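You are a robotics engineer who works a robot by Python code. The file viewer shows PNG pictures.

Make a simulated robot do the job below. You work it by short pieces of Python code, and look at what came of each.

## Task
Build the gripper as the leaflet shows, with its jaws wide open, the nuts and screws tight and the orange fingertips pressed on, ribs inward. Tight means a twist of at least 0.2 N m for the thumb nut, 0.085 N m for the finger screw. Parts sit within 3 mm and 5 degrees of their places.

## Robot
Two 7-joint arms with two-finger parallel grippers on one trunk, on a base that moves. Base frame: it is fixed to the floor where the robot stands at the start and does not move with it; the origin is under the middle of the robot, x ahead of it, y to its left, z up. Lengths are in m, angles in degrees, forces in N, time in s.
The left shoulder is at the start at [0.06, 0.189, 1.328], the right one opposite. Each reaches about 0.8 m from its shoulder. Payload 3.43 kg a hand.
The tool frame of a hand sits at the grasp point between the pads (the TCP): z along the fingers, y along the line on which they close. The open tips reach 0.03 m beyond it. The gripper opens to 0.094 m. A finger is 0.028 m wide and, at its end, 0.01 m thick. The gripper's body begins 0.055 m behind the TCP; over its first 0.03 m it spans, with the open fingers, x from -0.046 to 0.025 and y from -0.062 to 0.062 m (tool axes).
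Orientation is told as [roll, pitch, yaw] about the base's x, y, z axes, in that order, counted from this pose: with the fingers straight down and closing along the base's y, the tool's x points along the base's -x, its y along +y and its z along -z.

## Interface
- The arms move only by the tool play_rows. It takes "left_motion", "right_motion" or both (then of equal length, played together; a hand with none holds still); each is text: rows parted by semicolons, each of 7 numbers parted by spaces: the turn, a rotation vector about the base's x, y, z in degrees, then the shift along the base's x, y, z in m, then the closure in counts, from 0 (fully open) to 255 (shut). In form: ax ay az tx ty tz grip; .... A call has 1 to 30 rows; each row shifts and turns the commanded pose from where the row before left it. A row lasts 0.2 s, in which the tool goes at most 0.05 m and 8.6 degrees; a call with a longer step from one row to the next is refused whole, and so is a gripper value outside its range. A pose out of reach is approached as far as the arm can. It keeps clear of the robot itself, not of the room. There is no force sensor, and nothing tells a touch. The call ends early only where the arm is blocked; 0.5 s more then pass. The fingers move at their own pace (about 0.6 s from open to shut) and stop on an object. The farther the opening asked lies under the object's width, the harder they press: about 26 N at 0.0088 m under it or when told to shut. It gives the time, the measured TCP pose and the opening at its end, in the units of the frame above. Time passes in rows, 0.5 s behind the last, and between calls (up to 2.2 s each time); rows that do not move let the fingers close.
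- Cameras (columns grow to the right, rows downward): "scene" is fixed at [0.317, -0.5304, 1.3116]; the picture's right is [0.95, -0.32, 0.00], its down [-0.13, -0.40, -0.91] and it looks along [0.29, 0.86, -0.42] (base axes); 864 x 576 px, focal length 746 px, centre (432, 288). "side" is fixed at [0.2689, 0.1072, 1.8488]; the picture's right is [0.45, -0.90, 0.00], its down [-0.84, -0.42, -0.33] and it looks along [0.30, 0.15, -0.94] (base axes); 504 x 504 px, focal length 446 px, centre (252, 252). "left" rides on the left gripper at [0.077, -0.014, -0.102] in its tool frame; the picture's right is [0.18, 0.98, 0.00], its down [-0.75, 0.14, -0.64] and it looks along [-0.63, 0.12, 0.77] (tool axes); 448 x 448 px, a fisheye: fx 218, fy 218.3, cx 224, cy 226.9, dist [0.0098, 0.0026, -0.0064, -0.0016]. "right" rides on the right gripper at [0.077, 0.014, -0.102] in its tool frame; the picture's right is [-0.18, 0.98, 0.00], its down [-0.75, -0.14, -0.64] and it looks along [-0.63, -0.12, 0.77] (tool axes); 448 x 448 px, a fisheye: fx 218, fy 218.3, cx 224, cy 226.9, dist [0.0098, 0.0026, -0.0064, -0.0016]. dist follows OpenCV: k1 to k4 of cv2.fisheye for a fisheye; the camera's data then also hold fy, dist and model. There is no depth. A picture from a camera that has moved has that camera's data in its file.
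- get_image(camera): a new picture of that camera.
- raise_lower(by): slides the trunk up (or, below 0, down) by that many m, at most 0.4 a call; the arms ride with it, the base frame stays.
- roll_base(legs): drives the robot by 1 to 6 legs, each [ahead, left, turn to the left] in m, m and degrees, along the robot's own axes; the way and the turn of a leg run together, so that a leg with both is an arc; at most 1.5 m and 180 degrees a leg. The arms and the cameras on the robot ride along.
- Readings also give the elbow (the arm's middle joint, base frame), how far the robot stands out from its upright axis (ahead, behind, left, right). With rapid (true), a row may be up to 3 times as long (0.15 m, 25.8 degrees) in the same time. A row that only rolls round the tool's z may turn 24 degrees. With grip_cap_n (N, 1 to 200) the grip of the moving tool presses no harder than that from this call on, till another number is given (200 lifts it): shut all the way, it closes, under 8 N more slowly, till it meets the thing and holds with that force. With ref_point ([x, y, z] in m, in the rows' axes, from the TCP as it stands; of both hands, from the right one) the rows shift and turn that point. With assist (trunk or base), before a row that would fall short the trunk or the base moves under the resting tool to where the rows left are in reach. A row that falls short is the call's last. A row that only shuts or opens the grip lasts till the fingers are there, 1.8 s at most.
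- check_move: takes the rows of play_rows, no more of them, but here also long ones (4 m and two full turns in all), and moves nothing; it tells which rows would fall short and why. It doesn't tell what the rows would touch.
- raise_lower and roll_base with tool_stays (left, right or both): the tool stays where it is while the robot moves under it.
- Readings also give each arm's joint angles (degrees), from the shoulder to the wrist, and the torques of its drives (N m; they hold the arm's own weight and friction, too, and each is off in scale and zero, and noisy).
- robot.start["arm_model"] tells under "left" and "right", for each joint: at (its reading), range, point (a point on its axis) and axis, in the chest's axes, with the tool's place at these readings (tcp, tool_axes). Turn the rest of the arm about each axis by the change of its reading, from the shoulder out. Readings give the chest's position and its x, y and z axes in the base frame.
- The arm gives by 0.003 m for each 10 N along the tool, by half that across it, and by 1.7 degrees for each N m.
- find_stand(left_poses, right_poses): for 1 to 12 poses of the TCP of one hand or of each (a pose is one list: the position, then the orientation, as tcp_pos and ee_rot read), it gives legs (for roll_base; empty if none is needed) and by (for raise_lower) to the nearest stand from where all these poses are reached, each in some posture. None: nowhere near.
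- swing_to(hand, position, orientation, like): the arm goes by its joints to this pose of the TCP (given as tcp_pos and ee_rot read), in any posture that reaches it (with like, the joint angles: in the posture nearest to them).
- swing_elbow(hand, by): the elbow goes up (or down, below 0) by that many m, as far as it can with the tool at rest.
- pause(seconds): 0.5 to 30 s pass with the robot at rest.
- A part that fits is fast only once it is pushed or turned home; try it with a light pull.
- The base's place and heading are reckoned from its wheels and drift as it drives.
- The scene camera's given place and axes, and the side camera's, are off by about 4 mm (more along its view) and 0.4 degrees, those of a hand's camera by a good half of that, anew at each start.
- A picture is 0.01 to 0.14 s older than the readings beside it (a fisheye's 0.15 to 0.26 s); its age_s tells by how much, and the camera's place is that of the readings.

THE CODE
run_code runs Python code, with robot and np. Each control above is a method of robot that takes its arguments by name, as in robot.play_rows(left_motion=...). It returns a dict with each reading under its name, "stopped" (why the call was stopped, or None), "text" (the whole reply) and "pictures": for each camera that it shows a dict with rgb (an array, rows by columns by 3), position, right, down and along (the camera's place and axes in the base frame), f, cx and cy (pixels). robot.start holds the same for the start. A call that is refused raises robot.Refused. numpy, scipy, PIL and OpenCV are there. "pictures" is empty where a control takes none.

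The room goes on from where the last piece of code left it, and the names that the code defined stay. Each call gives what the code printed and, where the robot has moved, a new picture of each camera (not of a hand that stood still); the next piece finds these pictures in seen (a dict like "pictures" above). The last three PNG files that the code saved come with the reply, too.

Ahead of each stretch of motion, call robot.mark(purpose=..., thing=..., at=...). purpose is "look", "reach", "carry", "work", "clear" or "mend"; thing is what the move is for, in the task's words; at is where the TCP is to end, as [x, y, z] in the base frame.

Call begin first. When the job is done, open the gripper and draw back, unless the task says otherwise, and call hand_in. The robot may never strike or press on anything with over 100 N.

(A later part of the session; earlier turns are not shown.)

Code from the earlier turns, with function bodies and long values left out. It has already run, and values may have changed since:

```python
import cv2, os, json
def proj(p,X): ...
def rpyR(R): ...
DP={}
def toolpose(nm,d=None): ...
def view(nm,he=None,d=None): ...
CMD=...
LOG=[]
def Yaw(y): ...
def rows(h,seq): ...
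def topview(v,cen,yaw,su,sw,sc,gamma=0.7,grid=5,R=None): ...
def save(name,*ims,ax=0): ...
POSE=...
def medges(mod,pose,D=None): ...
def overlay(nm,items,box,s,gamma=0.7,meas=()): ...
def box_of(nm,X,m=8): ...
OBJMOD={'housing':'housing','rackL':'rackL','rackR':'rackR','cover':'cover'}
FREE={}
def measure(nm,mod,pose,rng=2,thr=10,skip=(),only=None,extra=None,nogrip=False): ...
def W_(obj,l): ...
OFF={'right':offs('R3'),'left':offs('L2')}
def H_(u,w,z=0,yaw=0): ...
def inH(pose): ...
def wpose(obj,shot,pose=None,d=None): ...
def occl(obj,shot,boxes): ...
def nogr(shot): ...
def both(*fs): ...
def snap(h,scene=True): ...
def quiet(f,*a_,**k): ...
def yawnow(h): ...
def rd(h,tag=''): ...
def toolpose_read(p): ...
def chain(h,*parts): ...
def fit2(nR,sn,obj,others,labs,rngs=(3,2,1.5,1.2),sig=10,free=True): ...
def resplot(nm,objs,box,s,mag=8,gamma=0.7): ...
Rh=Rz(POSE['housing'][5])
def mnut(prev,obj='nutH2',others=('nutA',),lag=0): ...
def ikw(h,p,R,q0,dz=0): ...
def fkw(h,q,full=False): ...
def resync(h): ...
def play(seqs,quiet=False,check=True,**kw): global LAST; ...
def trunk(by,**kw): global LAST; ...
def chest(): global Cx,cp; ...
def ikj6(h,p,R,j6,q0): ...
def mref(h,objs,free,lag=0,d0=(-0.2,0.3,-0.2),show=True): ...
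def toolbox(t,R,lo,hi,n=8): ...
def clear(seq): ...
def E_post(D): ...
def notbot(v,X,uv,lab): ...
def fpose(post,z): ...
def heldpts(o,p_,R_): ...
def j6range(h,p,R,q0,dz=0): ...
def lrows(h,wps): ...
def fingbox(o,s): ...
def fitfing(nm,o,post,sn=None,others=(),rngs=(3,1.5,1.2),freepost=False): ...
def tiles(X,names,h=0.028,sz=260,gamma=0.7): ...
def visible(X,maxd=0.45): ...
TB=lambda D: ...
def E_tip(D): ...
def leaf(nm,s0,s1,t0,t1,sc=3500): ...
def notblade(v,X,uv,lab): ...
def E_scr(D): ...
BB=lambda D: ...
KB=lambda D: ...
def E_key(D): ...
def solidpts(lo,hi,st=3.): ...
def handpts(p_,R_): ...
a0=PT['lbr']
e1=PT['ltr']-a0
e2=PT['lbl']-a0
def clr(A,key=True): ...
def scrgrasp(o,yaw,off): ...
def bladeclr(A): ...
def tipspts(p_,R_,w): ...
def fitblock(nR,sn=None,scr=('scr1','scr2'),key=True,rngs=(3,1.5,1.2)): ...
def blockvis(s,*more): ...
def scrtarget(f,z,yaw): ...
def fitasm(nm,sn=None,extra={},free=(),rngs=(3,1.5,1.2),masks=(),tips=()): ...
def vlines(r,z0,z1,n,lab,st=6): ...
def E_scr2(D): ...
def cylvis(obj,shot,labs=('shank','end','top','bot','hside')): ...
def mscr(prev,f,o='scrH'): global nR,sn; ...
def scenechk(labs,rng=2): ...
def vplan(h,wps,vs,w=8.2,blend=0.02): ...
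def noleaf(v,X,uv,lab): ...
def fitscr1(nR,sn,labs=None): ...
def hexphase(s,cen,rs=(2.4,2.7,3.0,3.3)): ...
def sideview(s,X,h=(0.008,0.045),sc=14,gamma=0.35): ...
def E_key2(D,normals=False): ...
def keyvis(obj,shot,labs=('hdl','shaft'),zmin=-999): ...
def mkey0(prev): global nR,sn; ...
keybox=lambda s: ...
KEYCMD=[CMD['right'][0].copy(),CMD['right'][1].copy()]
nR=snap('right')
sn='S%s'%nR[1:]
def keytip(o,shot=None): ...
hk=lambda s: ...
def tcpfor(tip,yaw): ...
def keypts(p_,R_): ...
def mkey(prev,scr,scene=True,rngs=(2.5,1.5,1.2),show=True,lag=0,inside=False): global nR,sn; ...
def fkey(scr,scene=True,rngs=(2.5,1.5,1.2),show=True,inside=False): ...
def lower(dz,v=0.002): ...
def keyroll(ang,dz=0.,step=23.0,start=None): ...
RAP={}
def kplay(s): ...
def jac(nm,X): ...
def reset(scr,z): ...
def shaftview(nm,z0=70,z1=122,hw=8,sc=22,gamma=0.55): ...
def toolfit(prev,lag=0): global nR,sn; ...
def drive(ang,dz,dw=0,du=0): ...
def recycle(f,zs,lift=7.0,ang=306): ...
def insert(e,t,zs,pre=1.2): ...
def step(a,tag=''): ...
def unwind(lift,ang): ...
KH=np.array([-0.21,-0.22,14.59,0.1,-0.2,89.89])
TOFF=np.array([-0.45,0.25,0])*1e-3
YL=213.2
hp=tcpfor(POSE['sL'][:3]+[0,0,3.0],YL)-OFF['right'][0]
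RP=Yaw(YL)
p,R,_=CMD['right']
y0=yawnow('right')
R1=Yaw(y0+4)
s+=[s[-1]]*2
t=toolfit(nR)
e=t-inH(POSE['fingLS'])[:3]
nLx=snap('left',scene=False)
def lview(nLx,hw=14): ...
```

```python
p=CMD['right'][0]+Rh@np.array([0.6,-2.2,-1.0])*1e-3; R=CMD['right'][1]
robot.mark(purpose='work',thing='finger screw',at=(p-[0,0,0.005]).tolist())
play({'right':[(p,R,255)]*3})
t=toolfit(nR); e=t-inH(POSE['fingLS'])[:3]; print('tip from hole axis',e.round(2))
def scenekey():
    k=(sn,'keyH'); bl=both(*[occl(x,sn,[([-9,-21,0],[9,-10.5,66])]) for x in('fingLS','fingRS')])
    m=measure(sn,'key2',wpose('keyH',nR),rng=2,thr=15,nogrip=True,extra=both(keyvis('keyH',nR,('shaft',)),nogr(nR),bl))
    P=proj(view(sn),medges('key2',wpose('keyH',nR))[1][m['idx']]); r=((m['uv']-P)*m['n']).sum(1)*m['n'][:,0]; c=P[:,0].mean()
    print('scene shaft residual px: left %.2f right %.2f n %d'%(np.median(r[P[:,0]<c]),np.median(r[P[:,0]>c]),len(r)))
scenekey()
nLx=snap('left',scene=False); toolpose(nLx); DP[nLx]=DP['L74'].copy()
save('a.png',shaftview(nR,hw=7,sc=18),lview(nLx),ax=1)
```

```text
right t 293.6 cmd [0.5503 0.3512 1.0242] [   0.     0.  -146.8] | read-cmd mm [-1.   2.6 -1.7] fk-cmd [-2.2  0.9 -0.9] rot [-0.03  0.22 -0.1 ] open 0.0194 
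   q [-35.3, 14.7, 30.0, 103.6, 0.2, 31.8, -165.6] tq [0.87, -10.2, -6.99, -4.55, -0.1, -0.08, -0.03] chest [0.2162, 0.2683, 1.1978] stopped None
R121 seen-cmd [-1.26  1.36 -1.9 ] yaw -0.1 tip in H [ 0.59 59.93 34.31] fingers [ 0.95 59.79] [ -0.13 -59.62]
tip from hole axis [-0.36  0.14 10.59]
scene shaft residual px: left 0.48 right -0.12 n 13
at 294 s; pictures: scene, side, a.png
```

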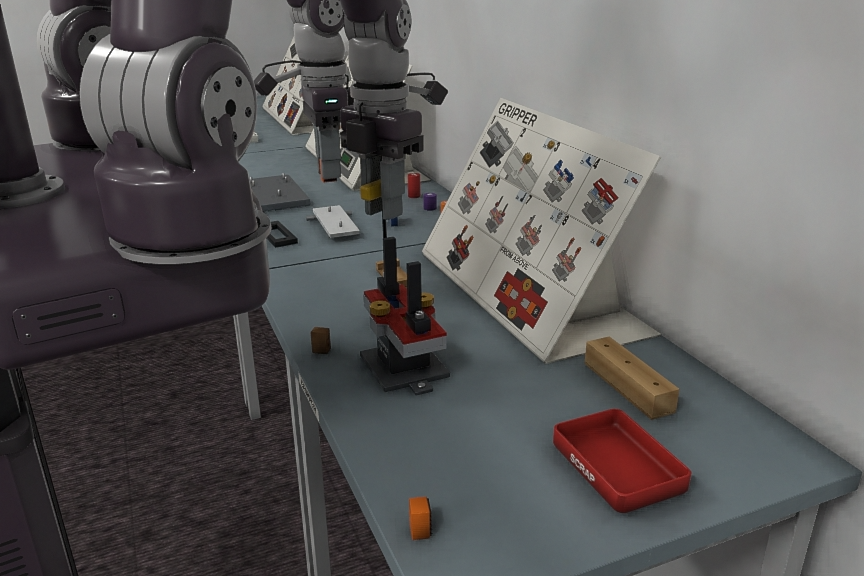

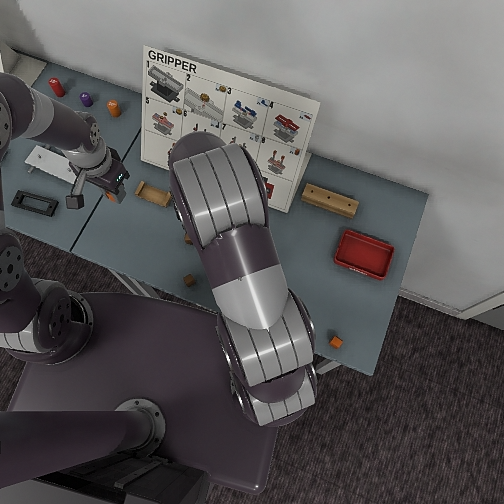

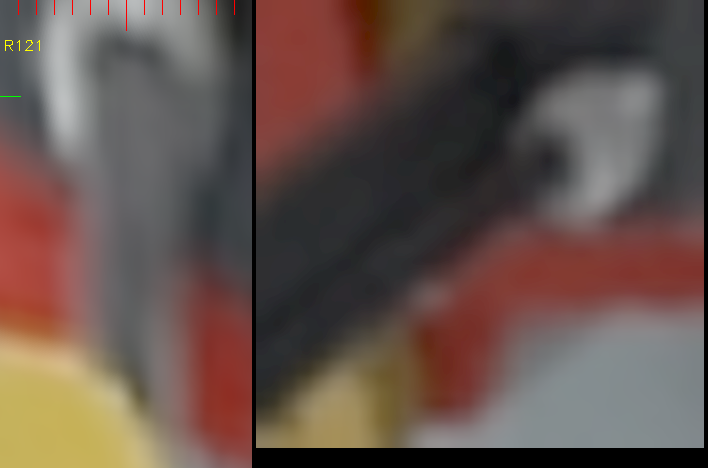

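```python
def recycle(f,zs,lift=6.5,ang=306):
    unwind(lift,ang); t=toolfit(nR); s_=inH(POSE[f])[:3]; e=t-s_; print('  tip from hole axis',e[:2].round(2),'above floor %.1f'%(t[2]-zs))
    nLx=snap('left',scene=False); toolpose(nLx); DP[nLx]=DP['L74'].copy(); save('a.png',shaftview(nR,hw=7,sc=18),lview(nLx),ax=1); return e,t
zs=30.1; t=insert([-0.15,0.0],t,zs,pre=1.6)
if t[2]<zs+0.9:
    drive(326,0.85); t=toolfit(nR,lag=2); zs=t[2]
    e,t=recycle('fingLS',zs)
```

```text
t 294.9 open 0.0194 q5,7 0.0 -165.3 tq5,6,7 [0.0, -0.12, -0.02] yaw err -0.1 dz 0.1
R123 seen-cmd [-1.43  1.83 -0.09] yaw -0.1 tip in H [ 0.87 60.39 30.31] fingers [ 0.95 60.18] [ -0.19 -59.6 ]
 t 298.5 open 0.0194 q5,7 -0.1 160.6 tq5,6,7 [0.01, -0.3, -0.05] yaw err -0.1 dz 0.5
R124 seen-cmd [-0.75  2.36  0.52] yaw +3.1 tip in H [ 1.63 60.58 30.08] fingers [ 1.05 59.7 ] [ -0.19 -59.6 ]
 t 302.9 open 0.0194 q5,7 -0.1 -145.1 tq5,6,7 [-0.13, -0.11, 0.0] yaw err -0.4 dz -1.4
R125 seen-cmd [-1.35  1.78 -2.24] yaw -0.4 tip in H [ 0.89 60.14 33.81] fingers [ 0.99 59.67] [ -0.26 -59.62]
  tip from hole axis [-0.1   0.46] above floor 3.7
at 303 s; pictures: scene, right, side, a.png
```

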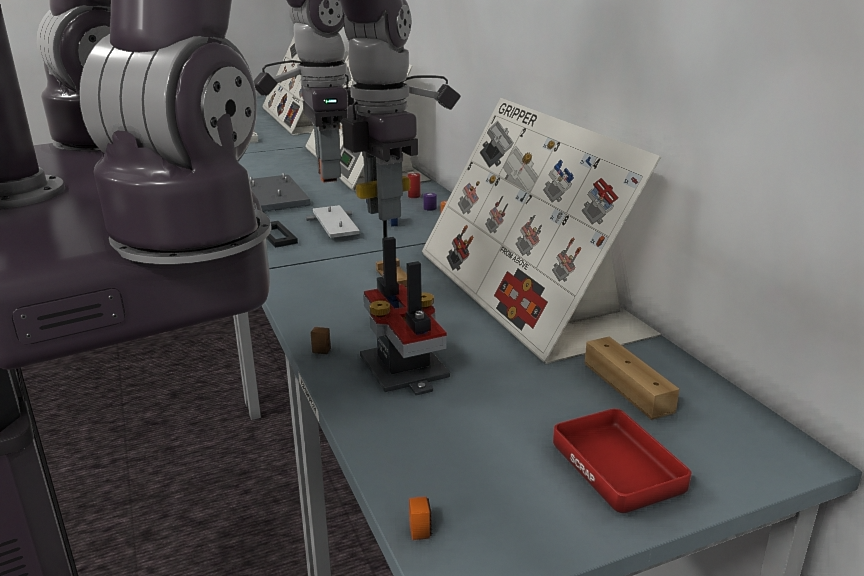

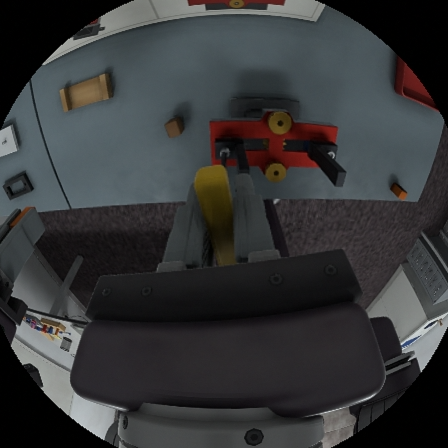

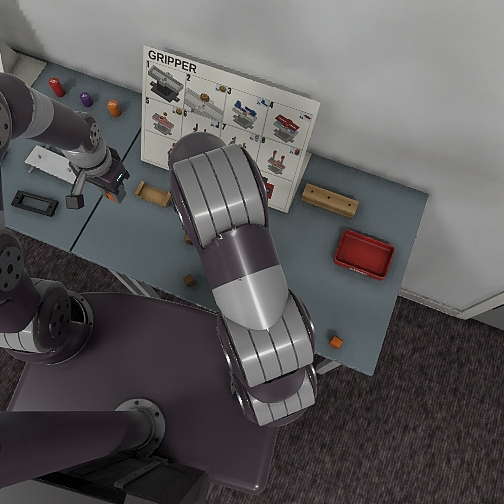

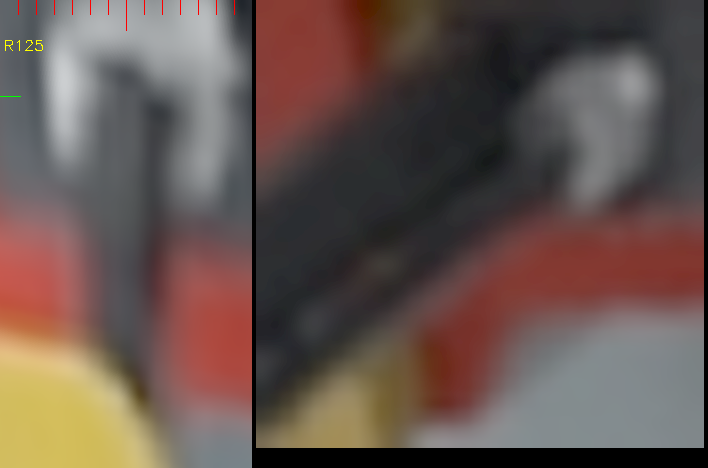

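```python
t=insert([0.0,0.5],t,zs,pre=3.0)
if t[2]<zs+0.9:
    drive(306,0.85); t=toolfit(nR,lag=2); zs=t[2]
nLx=snap('left',scene=False); toolpose(nLx); DP[nLx]=DP['L74'].copy(); save('a.png',shaftview(nR,hw=7,sc=18),lview(nLx),ax=1)
```

```text
t 304.4 open 0.0194 q5,7 0.2 -145.4 tq5,6,7 [-0.18, -0.11, -0.05] yaw err -0.6 dz 0.7
R127 seen-cmd [-1.63  0.92 -0.46] yaw -0.4 tip in H [ 0.66 59.   28.85] fingers [ 0.94 59.31] [ -0.27 -59.59]
 t 307.8 open 0.0194 q5,7 0.3 159.7 tq5,6,7 [-0.06, -0.16, -0.08] yaw err 0.1 dz 1.0
R128 seen-cmd [-0.9   1.26  0.55] yaw +3.2 tip in H [ 1.49 59.56 29.02] fingers [ 1.04 58.79] [ -0.27 -59.59]
at 308 s; pictures: scene, right, side, a.png
```

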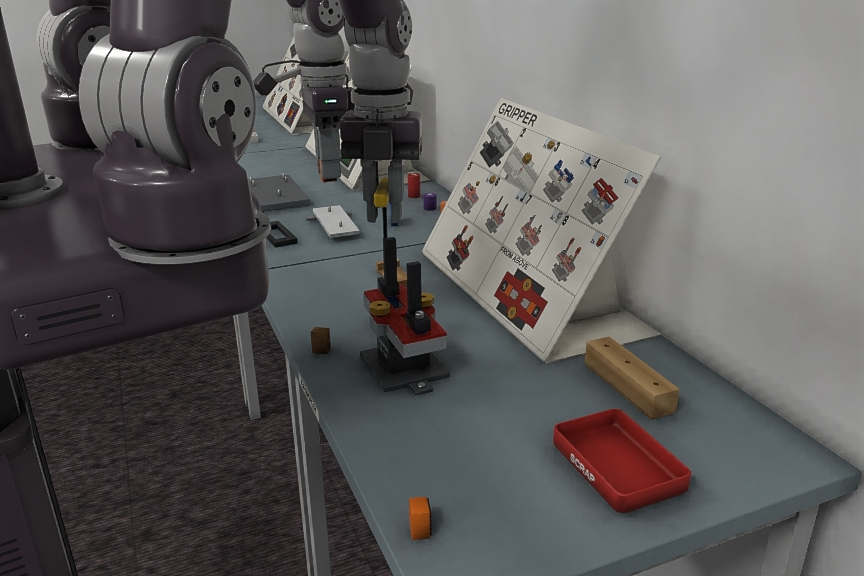

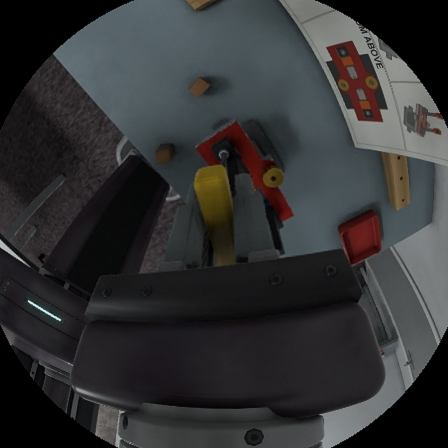

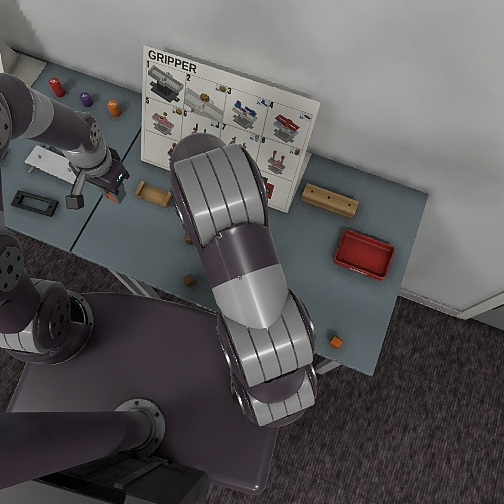

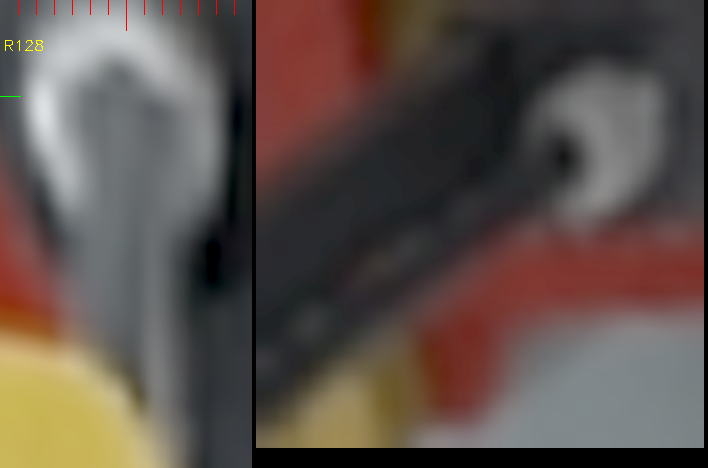

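```python
zs=28.1; e,t=recycle('fingLS',zs,lift=7.5)
```

```text
t 311.7 open 0.0194 q5,7 -0.1 -145.5 tq5,6,7 [0.03, -0.2, -0.07] yaw err -0.1 dz -1.8
R130 seen-cmd [-1.76  0.81 -2.64] yaw -0.3 tip in H [ 0.84 58.78 33.33] fingers [ 1.07 59.09] [ -0.31 -59.71]
  tip from hole axis [-0.22 -0.31] above floor 5.2
at 312 s; pictures: scene, right, side, a.png
```

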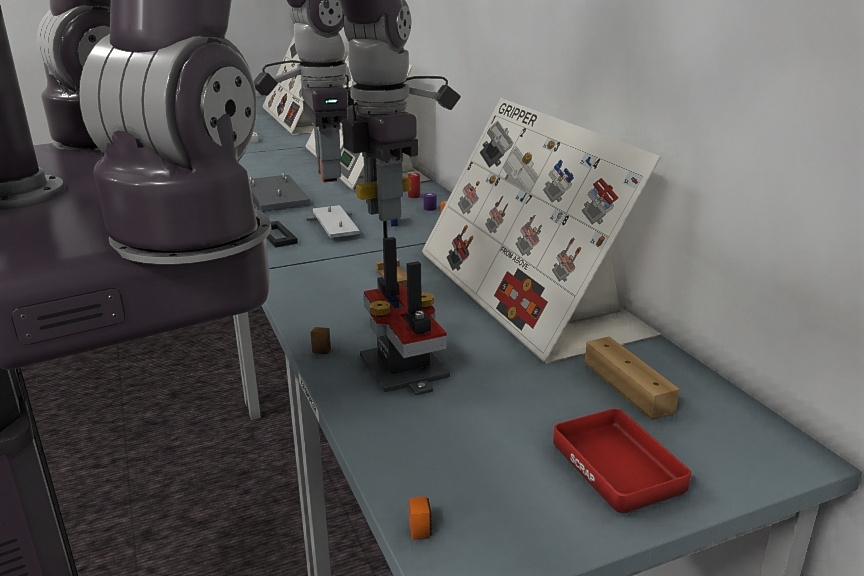

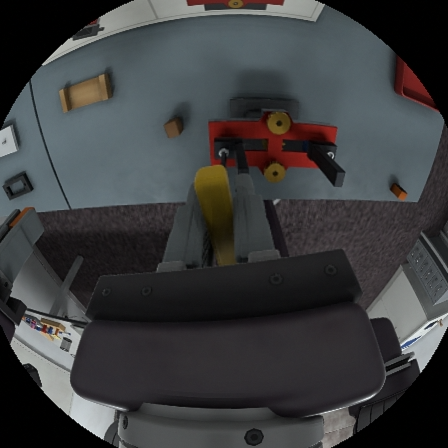

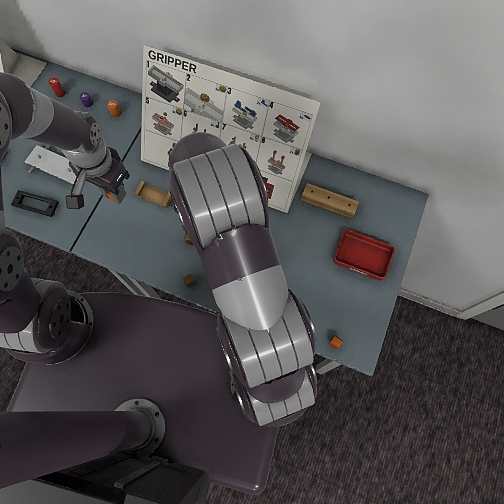

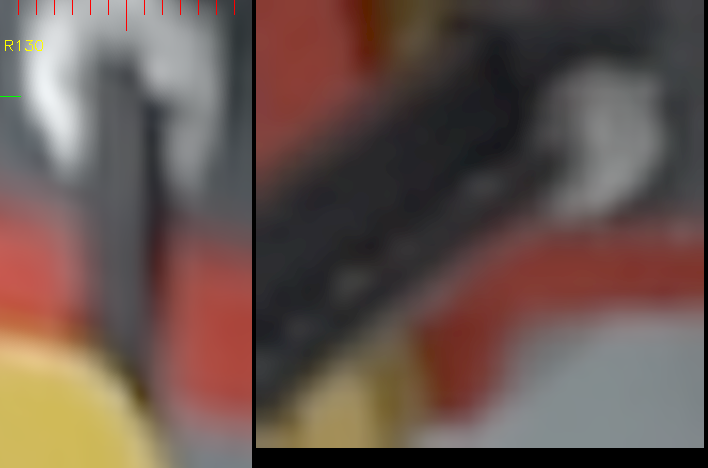

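```python
t=insert([-0.2,-0.35],t,zs,pre=3.0); z_in=t[2]
if t[2]<zs+0.9:
    drive(306,0.85,dw=0.8); t=toolfit(nR,lag=2); zs=z_in-0.85
    e,t=recycle('fingLS',zs,lift=7.5)
```

```text
t 313.3 open 0.0194 q5,7 -0.2 -145.4 tq5,6,7 [-0.1, -0.54, -0.02] yaw err -0.2 dz 0.0
R132 seen-cmd [-1.44  0.88  0.29] yaw -0.2 tip in H [ 1.4  59.06 28.03] fingers [ 1.08 59.34] [ -0.33 -59.67]
 t 316.8 open 0.0194 q5,7 -0.5 160.9 tq5,6,7 [0.11, -0.53, 0.0] yaw err 0.0 dz 0.7
R133 seen-cmd [-1.52  0.97  1.23] yaw +0.7 tip in H [ 1.68 59.88 28.13] fingers [ 1.15 59.67] [ -0.3  -59.81]
 t 320.7 open 0.0194 q5,7 0.2 -145.4 tq5,6,7 [-0.09, -0.21, 0.0] yaw err -0.4 dz -2.4
R134 seen-cmd [-0.8   0.37 -3.56] yaw -0.5 tip in H [ 1.39 59.53 30.83] fingers [ 1.14 59.85] [ -0.3  -59.56]
  tip from hole axis [ 0.25 -0.33] above floor 3.6
at 321 s; pictures: scene, side, a.png
```

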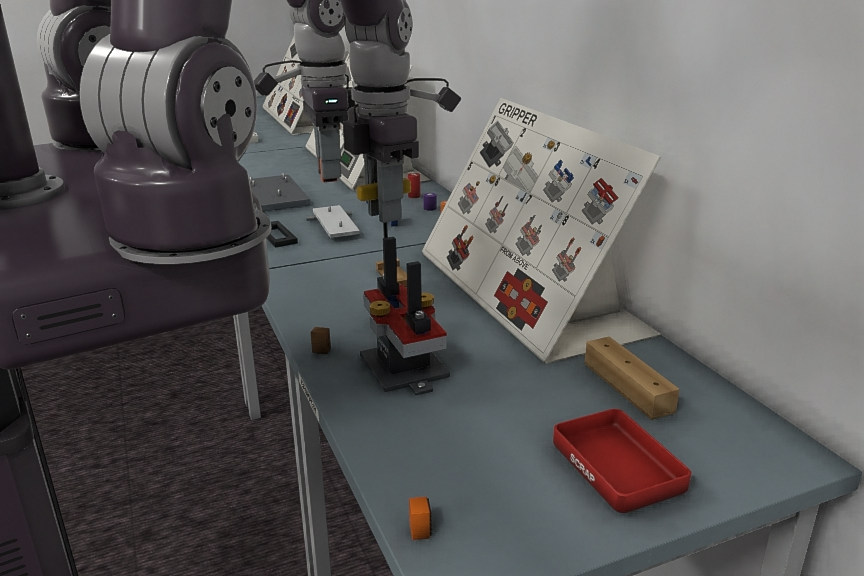

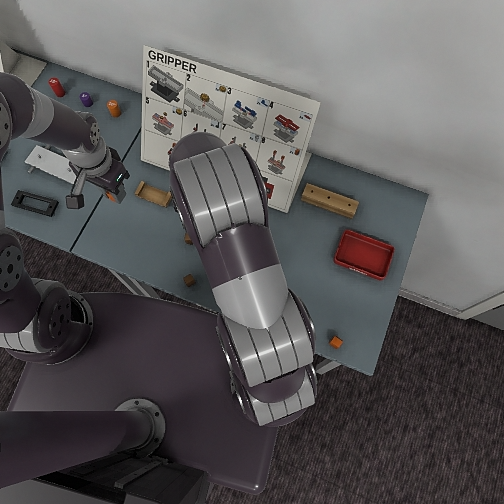

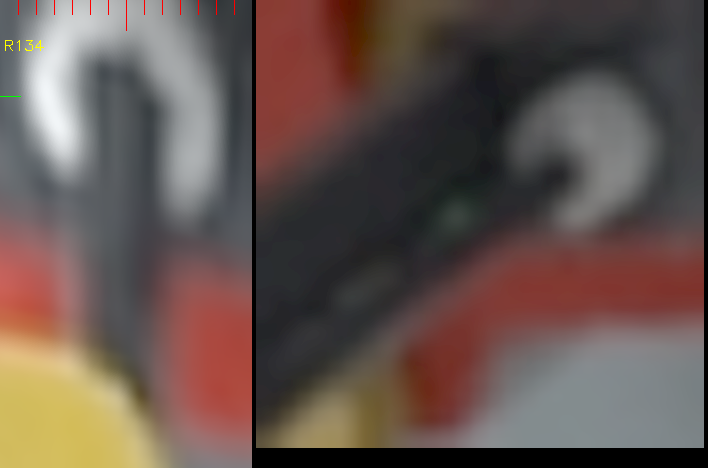

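```python
t=insert([0.15,-0.1],t,zs,pre=2.4); z_in=t[2]
if t[2]<zs+0.7:
    drive(306,0.85); t=toolfit(nR,lag=2); zs=z_in-0.85
    e,t=recycle('fingLS',zs,lift=8.5)
```

```text
t 322.2 open 0.0194 q5,7 0.3 -146.0 tq5,6,7 [-0.05, -0.28, -0.07] yaw err 0.0 dz -0.9
R136 seen-cmd [-1.05  0.22 -1.3 ] yaw +0.0 tip in H [ 0.76 59.46 27.04] fingers [ 1.13 59.91] [ -0.33 -59.65]
 t 325.6 open 0.0194 q5,7 -0.2 160.6 tq5,6,7 [0.0, -0.2, -0.04] yaw err -0.1 dz -1.3
R137 seen-cmd [ 0.12  1.46 -0.96] yaw +3.6 tip in H [ 2.43 60.26 26.53] fingers [ 1.22 59.62] [ -0.33 -59.65]
 t 329.4 open 0.0194 q5,7 0.0 -145.4 tq5,6,7 [-0.08, -0.15, 0.01] yaw err -0.3 dz -3.8
R138 seen-cmd [-1.3   0.95 -4.07] yaw -0.7 tip in H [ 0.85 59.98 31.92] fingers [ 1.13 59.78] [ -0.28 -59.65]
  tip from hole axis [-0.29  0.2 ] above floor 5.7
at 329 s; pictures: scene, side, a.png
```

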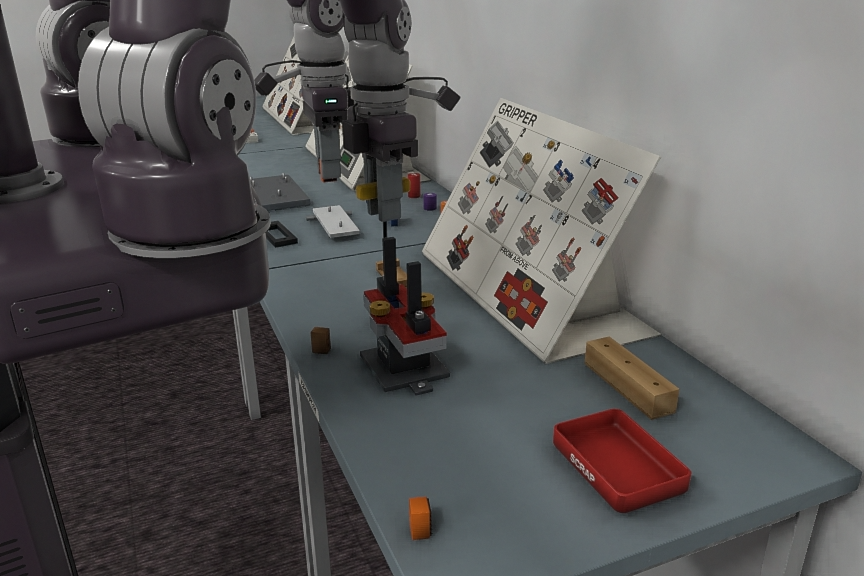

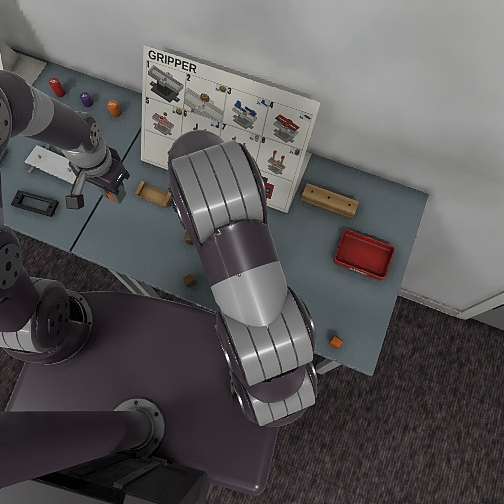

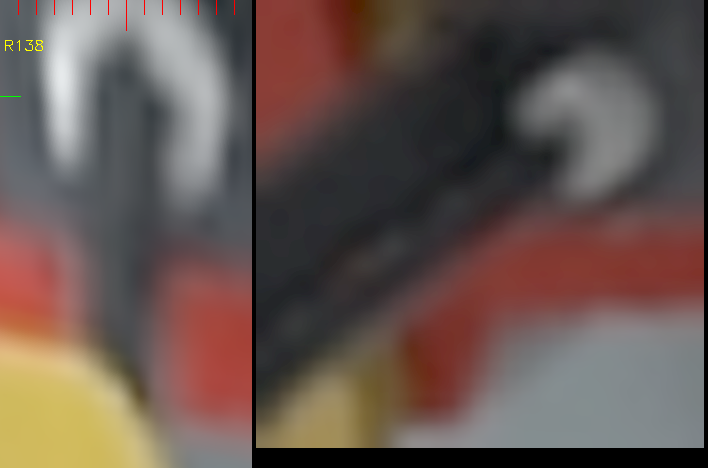

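```python
t=insert([-0.15,0.35],t,zs,pre=2.2)
if t[2]<zs+0.8:
    tot=70; tq=step(70,tot); hist=[tq]
    while tot<300:
        if tq>=0.11 or (len(hist)>1 and min(hist[-2:])>=0.07): break
        a=23 if tq<0.02 else 14; a=min(a,308-tot); tot+=a; tq=step(a,tot); hist.append(tq)
    LAST=robot.pause(seconds=0.5); rd('right'); t=toolfit(nR)
```

```text
t 331.1 open 0.0194 q5,7 0.2 -145.5 tq5,6,7 [-0.18, -0.6, -0.04] yaw err -0.4 dz -0.1
R140 seen-cmd [-1.42  0.6  -1.66] yaw -0.4 tip in H [ 0.67 59.29 26.4 ] fingers [ 1.05 59.73] [ -0.26 -59.66]
70 q7 -75.3 tq7 -0.02 tq5 -0.3 yaw err -0.1
93 q7 -52.8 tq7 0.0 tq5 0.01 yaw err -0.1
116 q7 -29.7 tq7 -0.09 tq5 0.07 yaw err -0.2
139 q7 -7.0 tq7 -0.07 tq5 0.01 yaw err -0.1
162 q7 15.7 tq7 -0.01 tq5 -0.05 yaw err 0.1
185 q7 38.6 tq7 -0.07 tq5 0.03 yaw err 0.1
208 q7 62.3 tq7 -0.02 tq5 0.05 yaw err 0.3
231 q7 84.9 tq7 -0.02 tq5 0.1 yaw err 0.1
254 q7 108.1 tq7 0.06 tq5 -0.08 yaw err -0.1
268 q7 122.4 tq7 0.11 tq5 0.15 yaw err 0.2
 t 338.5 open 0.0194 q5,7 -0.2 122.4 tq5,6,7 [0.1, -0.02, 0.05] yaw err 0.1 dz 0.1
R141 seen-cmd [-1.45  1.04 -1.17] yaw +0.1 tip in H [ 1.62 59.93 26.18] fingers [ 1.1  59.92] [ -0.26 -59.66]
at 338 s; pictures: scene, right, side
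```

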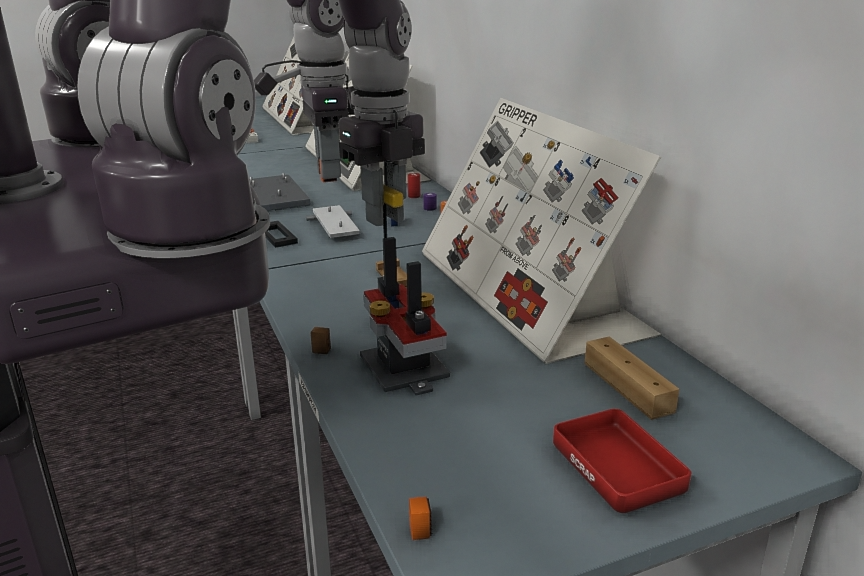

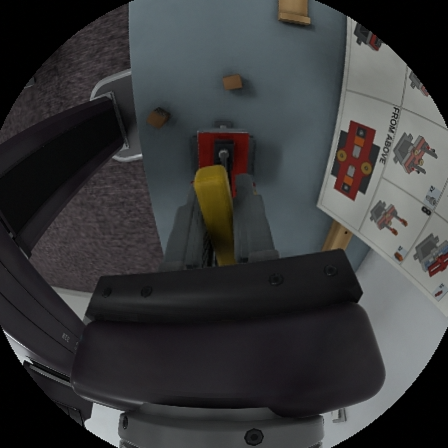

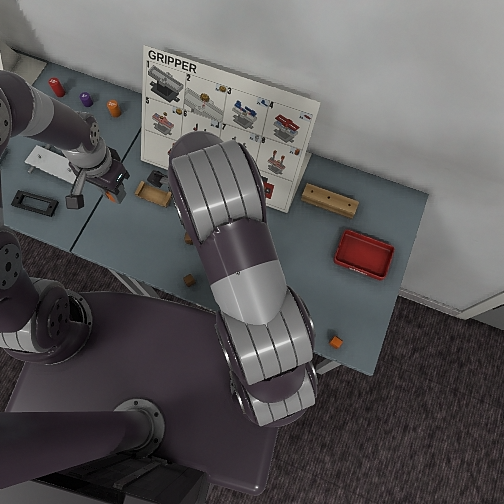

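```python
tq=step(16,'more')
LAST=robot.pause(seconds=0.5); rd('right'); t=toolfit(nR)
fr=[r['right_joint torques'][6] for c,r in LOG if (225<r['time']<274.2) or (292<r['time']<335.8)]; print('free mean %.3f sd %.3f n %d'%(np.mean(fr),np.std(fr),len(fr)))
```

```text
more q7 138.3 tq7 0.15 tq5 -0.02 yaw err 0.1
 t 339.6 open 0.0194 q5,7 -0.2 138.5 tq5,6,7 [-0.01, -0.38, 0.09] yaw err -0.1 dz 0.2
R142 seen-cmd [-0.98  1.29 -1.16] yaw +0.1 tip in H [ 1.63 59.69 26.15] fingers [ 1.1  59.62] [ -0.26 -59.66]
free mean -0.048 sd 0.030 n 41
at 340 s; pictures: scene, right, side
```

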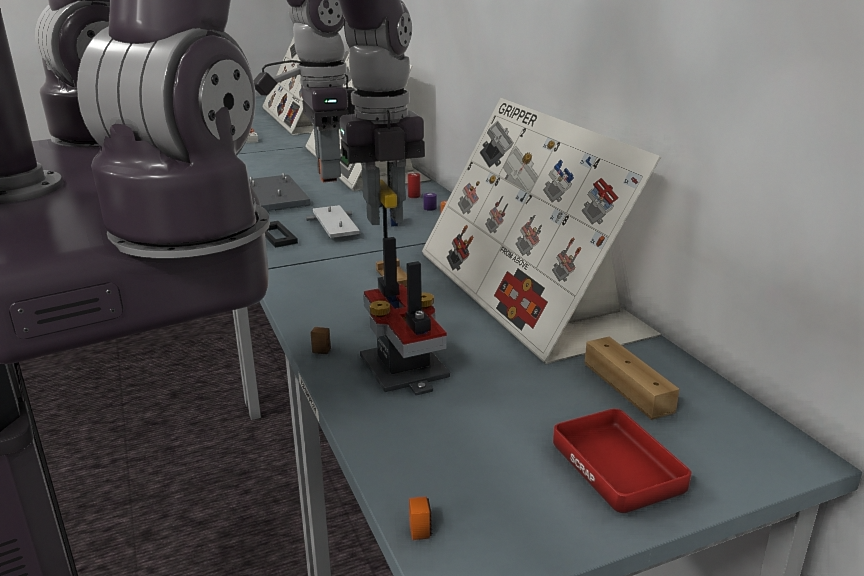

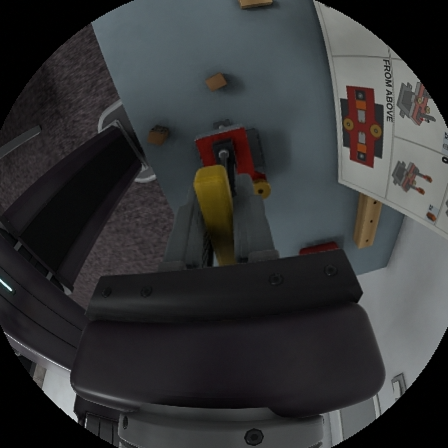

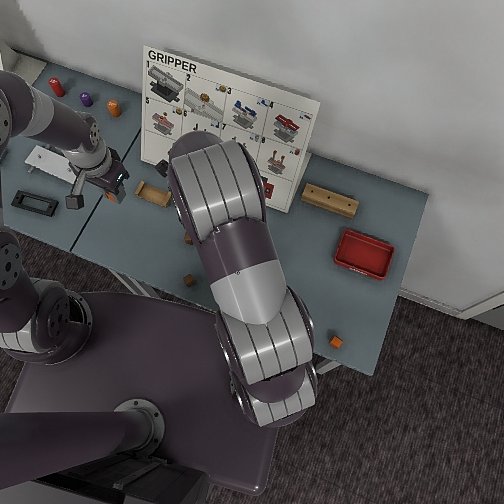

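```python
def leafv(nm,s0,s1,t0,t1,sc,off=0.0):
    n=np.cross(e1,e2); n/=np.linalg.norm(n); n*=-np.sign(n[0]); L1=np.linalg.norm(e1)*1e3; L2=np.linalg.norm(e2)*1e3
    T,S=np.meshgrid(np.arange(t1,t0,-1/sc)/L2,np.arange(s1,s0,-1/sc)/L1); P=a0+S[...,None]*e1+T[...,None]*e2+n*off
    v=view(nm); uv=proj(v,P).astype(np.float32); im=cv2.remap(v['f32'].astype(np.float32),uv[...,0],uv[...,1],cv2.INTER_CUBIC); return np.ascontiguousarray((255*(np.clip(im,0,255)/255)**0.6).astype(np.uint8))
ims=[leafv(n_,25,75,55,185,10) for n_ in('L68','R88','R86')]
save('a.png',*ims)
ims=[]
for s_,o,z in(('R12','tipR',0),('R43','tipL',0),('L68','tipL',0),('L70','tipL',0)):
    ims.append(topview(s_,W_(o,[0,0,z]),POSE[o][5],(-15,15),(-13,13),13,gamma=0.6,grid=2))
save('b.png',*ims,ax=1)
```

```text
at 340 s; pictures: a.png, b.png
```

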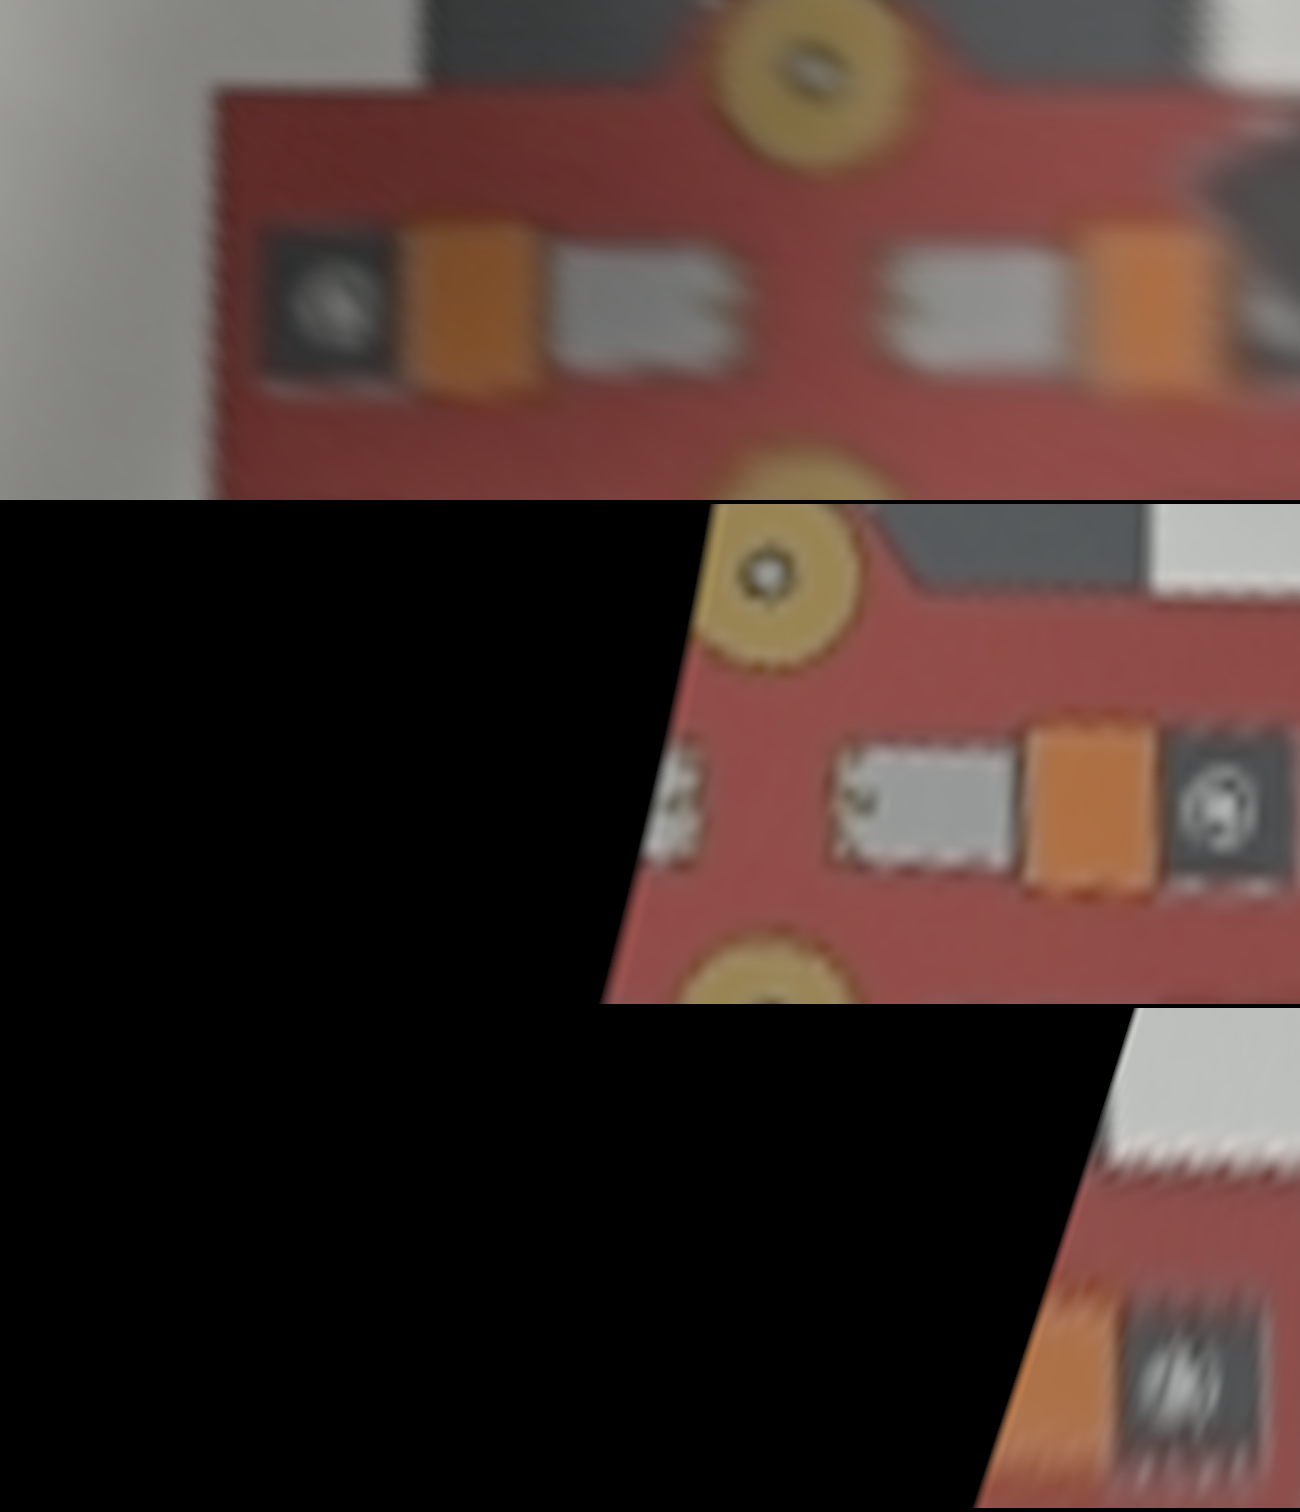

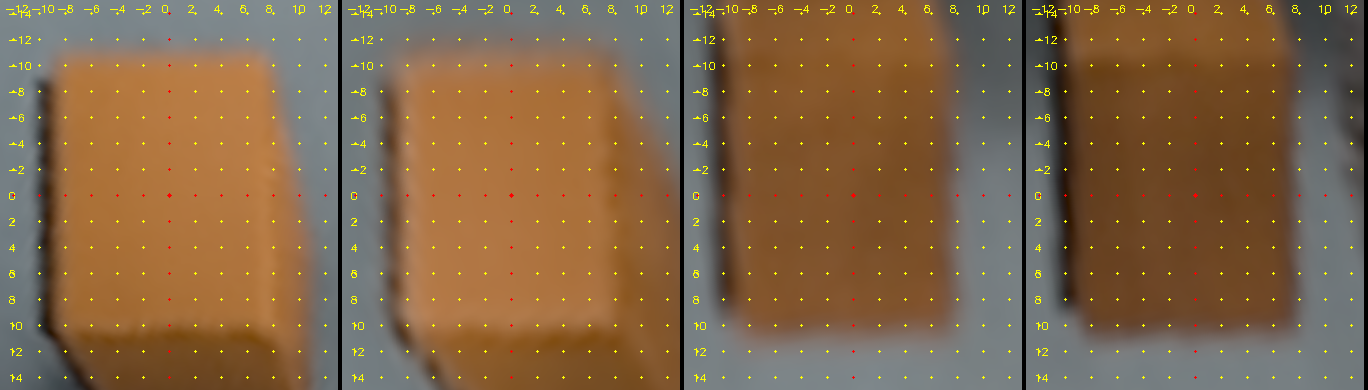

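```python
import inspect
print('RAP',RAP, 'TOFF',TOFF)
for o in ['key','keyH','block','tipLH','tipR','fingLS','fingRS','coverS']: print(o,OBJMOD[o],POSE[o].round(2),FREE[o])
print(KEYCMD)
from PIL import Image
r=robot.get_image(camera='scene'); Image.fromarray(r['pictures']['scene']['rgb']).save('a.png')
r=robot.get_image(camera='side'); Image.fromarray(r['pictures']['side']['rgb']).resize((1008,1008)).save('b.png')
r=robot.get_image(camera='right'); Image.fromarray(r['pictures']['right']['rgb']).resize((896,896)).save('c.png')
```

```text
RAP {} TOFF [-0.0005  0.0003  0.    ]
key key2 [808.01 101.11 928.07  -0.05   0.02   4.19] [2, 2, 2, 1, 1, 2]
keyH key2 [-0.21 -0.22 14.59  0.1  -0.2  89.89] [0.15, 0.15, 0.2, 0.15, 0.5, 0.2]
block block [804.36 151.19 832.02   0.     0.     4.22] [3, 3, 2, 0, 0, 2]
tipLH tip [ 0.16  1.   -8.    0.    0.    0.  ] [1, 1, 0.7, 0.5, 0.7, 0.5]
tipR tip [479.14  -3.75 830.85   0.     0.    78.84] [5, 5, 2, 0, 0, 8]
fingLS finger [549.62 352.3  900.48   0.02  -0.02   3.87] [0.15, 0.7, 0.01, 0.1, 0.1, 0.2]
fingRS finger [557.15 233.25 900.48  -0.18   0.07 184.31] [0.15, 0.7, 0.01, 0.1, 0.1, 0.2]
coverS cov3 [553.32 292.52 881.68   0.     0.     3.92] [2, 2, 2, 0, 0, 2]
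[array([0.8082, 0.101 , 0.9142]), array([[-0.0735,  0.9973, -0.    ],
       [ 0.9973,  0.0735, -0.    ],
       [-0.    , -0.    , -1.    ]])]
at 340 s; pictures: a.png, b.png, c.png
```

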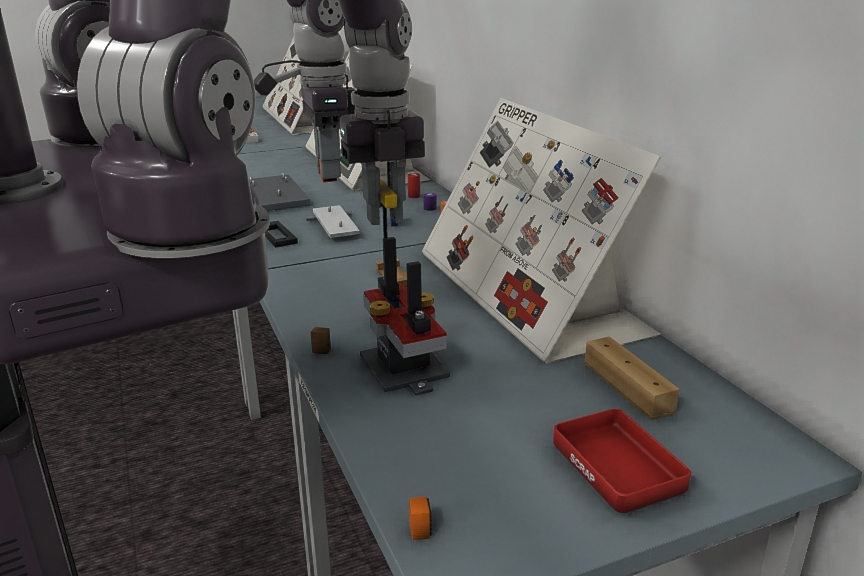

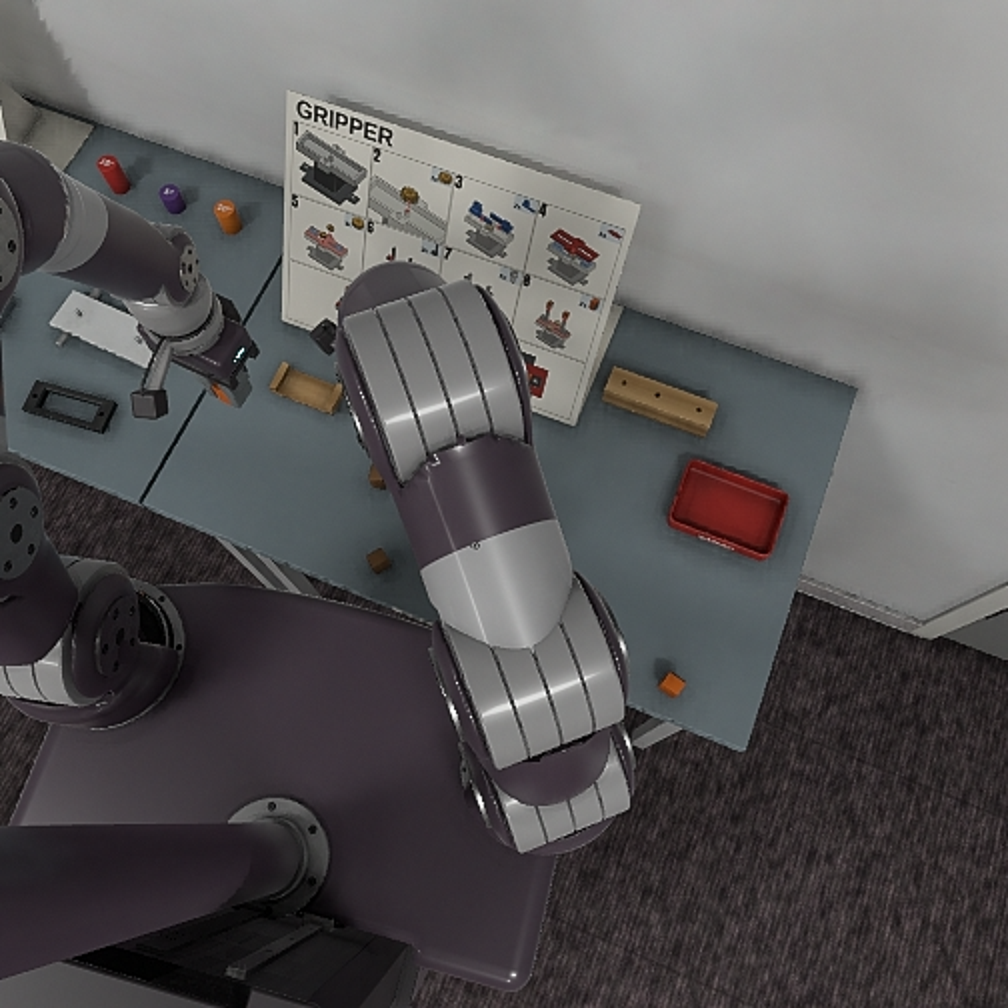

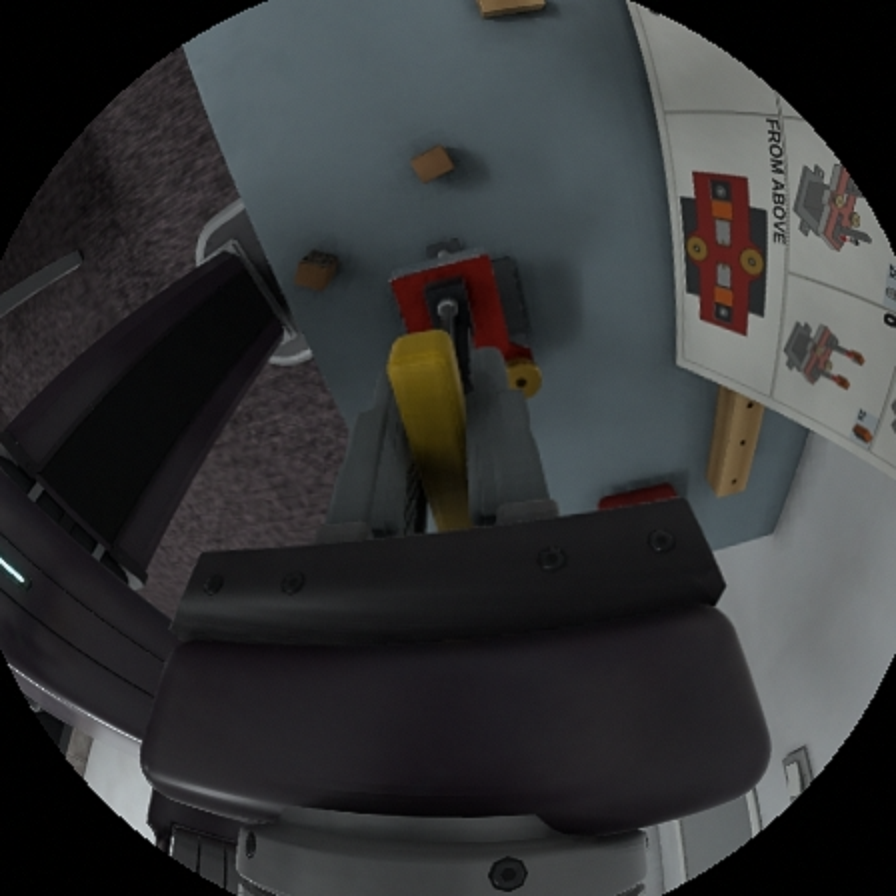

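```python
hole=W_('block',[0,-50,0]); print(hole, POSE['key'], keytip('key'))
Rk=Yaw(-85.8)
tipk=keytip('keyH'); print(tipk)
hov=tcpfor([808.05,101.15,832+12],-85.8)-np.array([-0.0003,0.0003,-0.001]); print(hov)
p0=CMD['right'][0].copy()
s1=keyroll(4.0)
print([(q.round(4),rpyR(R).round(1)) for q,R,g in s1])
def part2():
    p=CMD['right'][0]
    return vplan('right',[(p+[0,0,0.008],None,None),(p+[0,0,0.03],None,None),((0.61,0.335,1.05),None,None),((0.70,0.15,1.02),Rk,None),(hov+[0,0,0.03],Rk,None),(hov,Rk,None)],[0.005,0.015,0.035,0.046,0.046,0.02],blend=0.025)
seq=chain('right',lambda:keyroll(4.0),part2)
for q,R,g in seq:
    A=np.concatenate([handpts(q,R),tipspts(q,R,19.4)]); K=keypts(q,R)
    print(q.round(4),rpyR(R)[2].round(1),'leaflet',clr(A)[0],clr(K)[0],'blades',bladeclr(K),bladeclr(A))
a_,_=rows('right',seq); print(robot.check_move(right_motion=a_)['text'])
```

```text
[0.808  0.1013 0.832 ] [808.0117 101.1085 928.075   -0.0541   0.0169   4.1939] [807.9835 100.9872 802.2217]
[  -0.4288    0.2197 -111.2624]
[0.8082 0.1004 0.9563]
[(array([0.551 , 0.3512, 1.0153]), array([  0. ,   0. , -86.8]))]
[0.551  0.3512 1.0153] -86.8 leaflet 220.7 197.7 blades [np.float64(10.9), np.float64(98.7)] [np.float64(20.6), np.float64(86.8)]
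[0.551  0.3512 1.0182] -86.8 leaflet 222.1 199.2 blades [np.float64(10.9), np.float64(98.7)] [np.float64(23.5), np.float64(87.6)]
[0.551  0.3512 1.0248] -86.8 leaflet 225.4 202.4 blades [np.float64(10.9), np.float64(98.7)] [np.float64(30.0), np.float64(89.5)]
[0.5513 0.3511 1.0367] -86.8 leaflet 231.2 208.2 blades [np.float64(10.9), np.float64(98.6)] [np.float64(41.9), np.float64(94.1)]
[0.5654 0.3472 1.0459] -86.8 leaflet 223.9 200.9 blades [np.float64(10.0), np.float64(94.2)] [np.float64(51.1), np.float64(94.6)]
[0.5969 0.3374 1.0487] -86.8 leaflet 198.9 175.9 blades [np.float64(38.7), np.float64(91.0)] [np.float64(56.9), np.float64(88.6)]
[0.621  0.3124 1.0463] -86.7 leaflet 178.8 155.8 blades [np.float64(65.8), np.float64(83.0)] [np.float64(66.5), np.float64(77.7)]
[0.6401 0.2731 1.04  ] -86.5 leaflet 162.1 139.0 blades [np.float64(101.1), np.float64(79.6)] [np.float64(89.0), np.float64(73.2)]
[0.6592 0.2338 1.0336] -86.3 leaflet 145.4 122.3 blades [np.float64(141.1), np.float64(96.1)] [np.float64(123.7), np.float64(83.7)]
[0.6783 0.1946 1.0272] -86.0 leaflet 130.5 111.2 blades [np.float64(182.9), np.float64(125.2)] [np.float64(163.1), np.float64(105.9)]
[0.699  0.1571 1.0204] -85.8 leaflet 126.1 114.5 blades [np.float64(224.9), np.float64(161.4)] [np.float64(203.3), np.float64(139.2)]
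[0.7334 0.1347 1.0096] -85.8 leaflet 115.7 113.1 blades [np.float64(264.2), np.float64(202.4)] [np.float64(238.4), np.float64(176.1)]
[0.772  0.117  0.9975] -85.8 leaflet 95.8 121.6 blades [np.float64(303.5), np.float64(244.4)] [np.float64(268.0), np.float64(211.8)]
[0.802  0.1033 0.9849] -85.8 leaflet 72.6 137.0 blades [np.float64(334.5), np.float64(277.1)] [np.float64(292.2), np.float64(237.5)]
[0.8082 0.1004 0.9659] -85.8 leaflet 62.5 140.4 blades [np.float64(340.9), np.float64(283.9)] [np.float64(291.8), np.float64(238.7)]
[0.8082 0.1004 0.9563] -85.8 leaflet 58.9 140.4 blades [np.float64(340.9), np.float64(283.9)] [np.float64(288.8), np.float64(236.7)]
every row is in reach
at 340 s; pictures: scene, side
```

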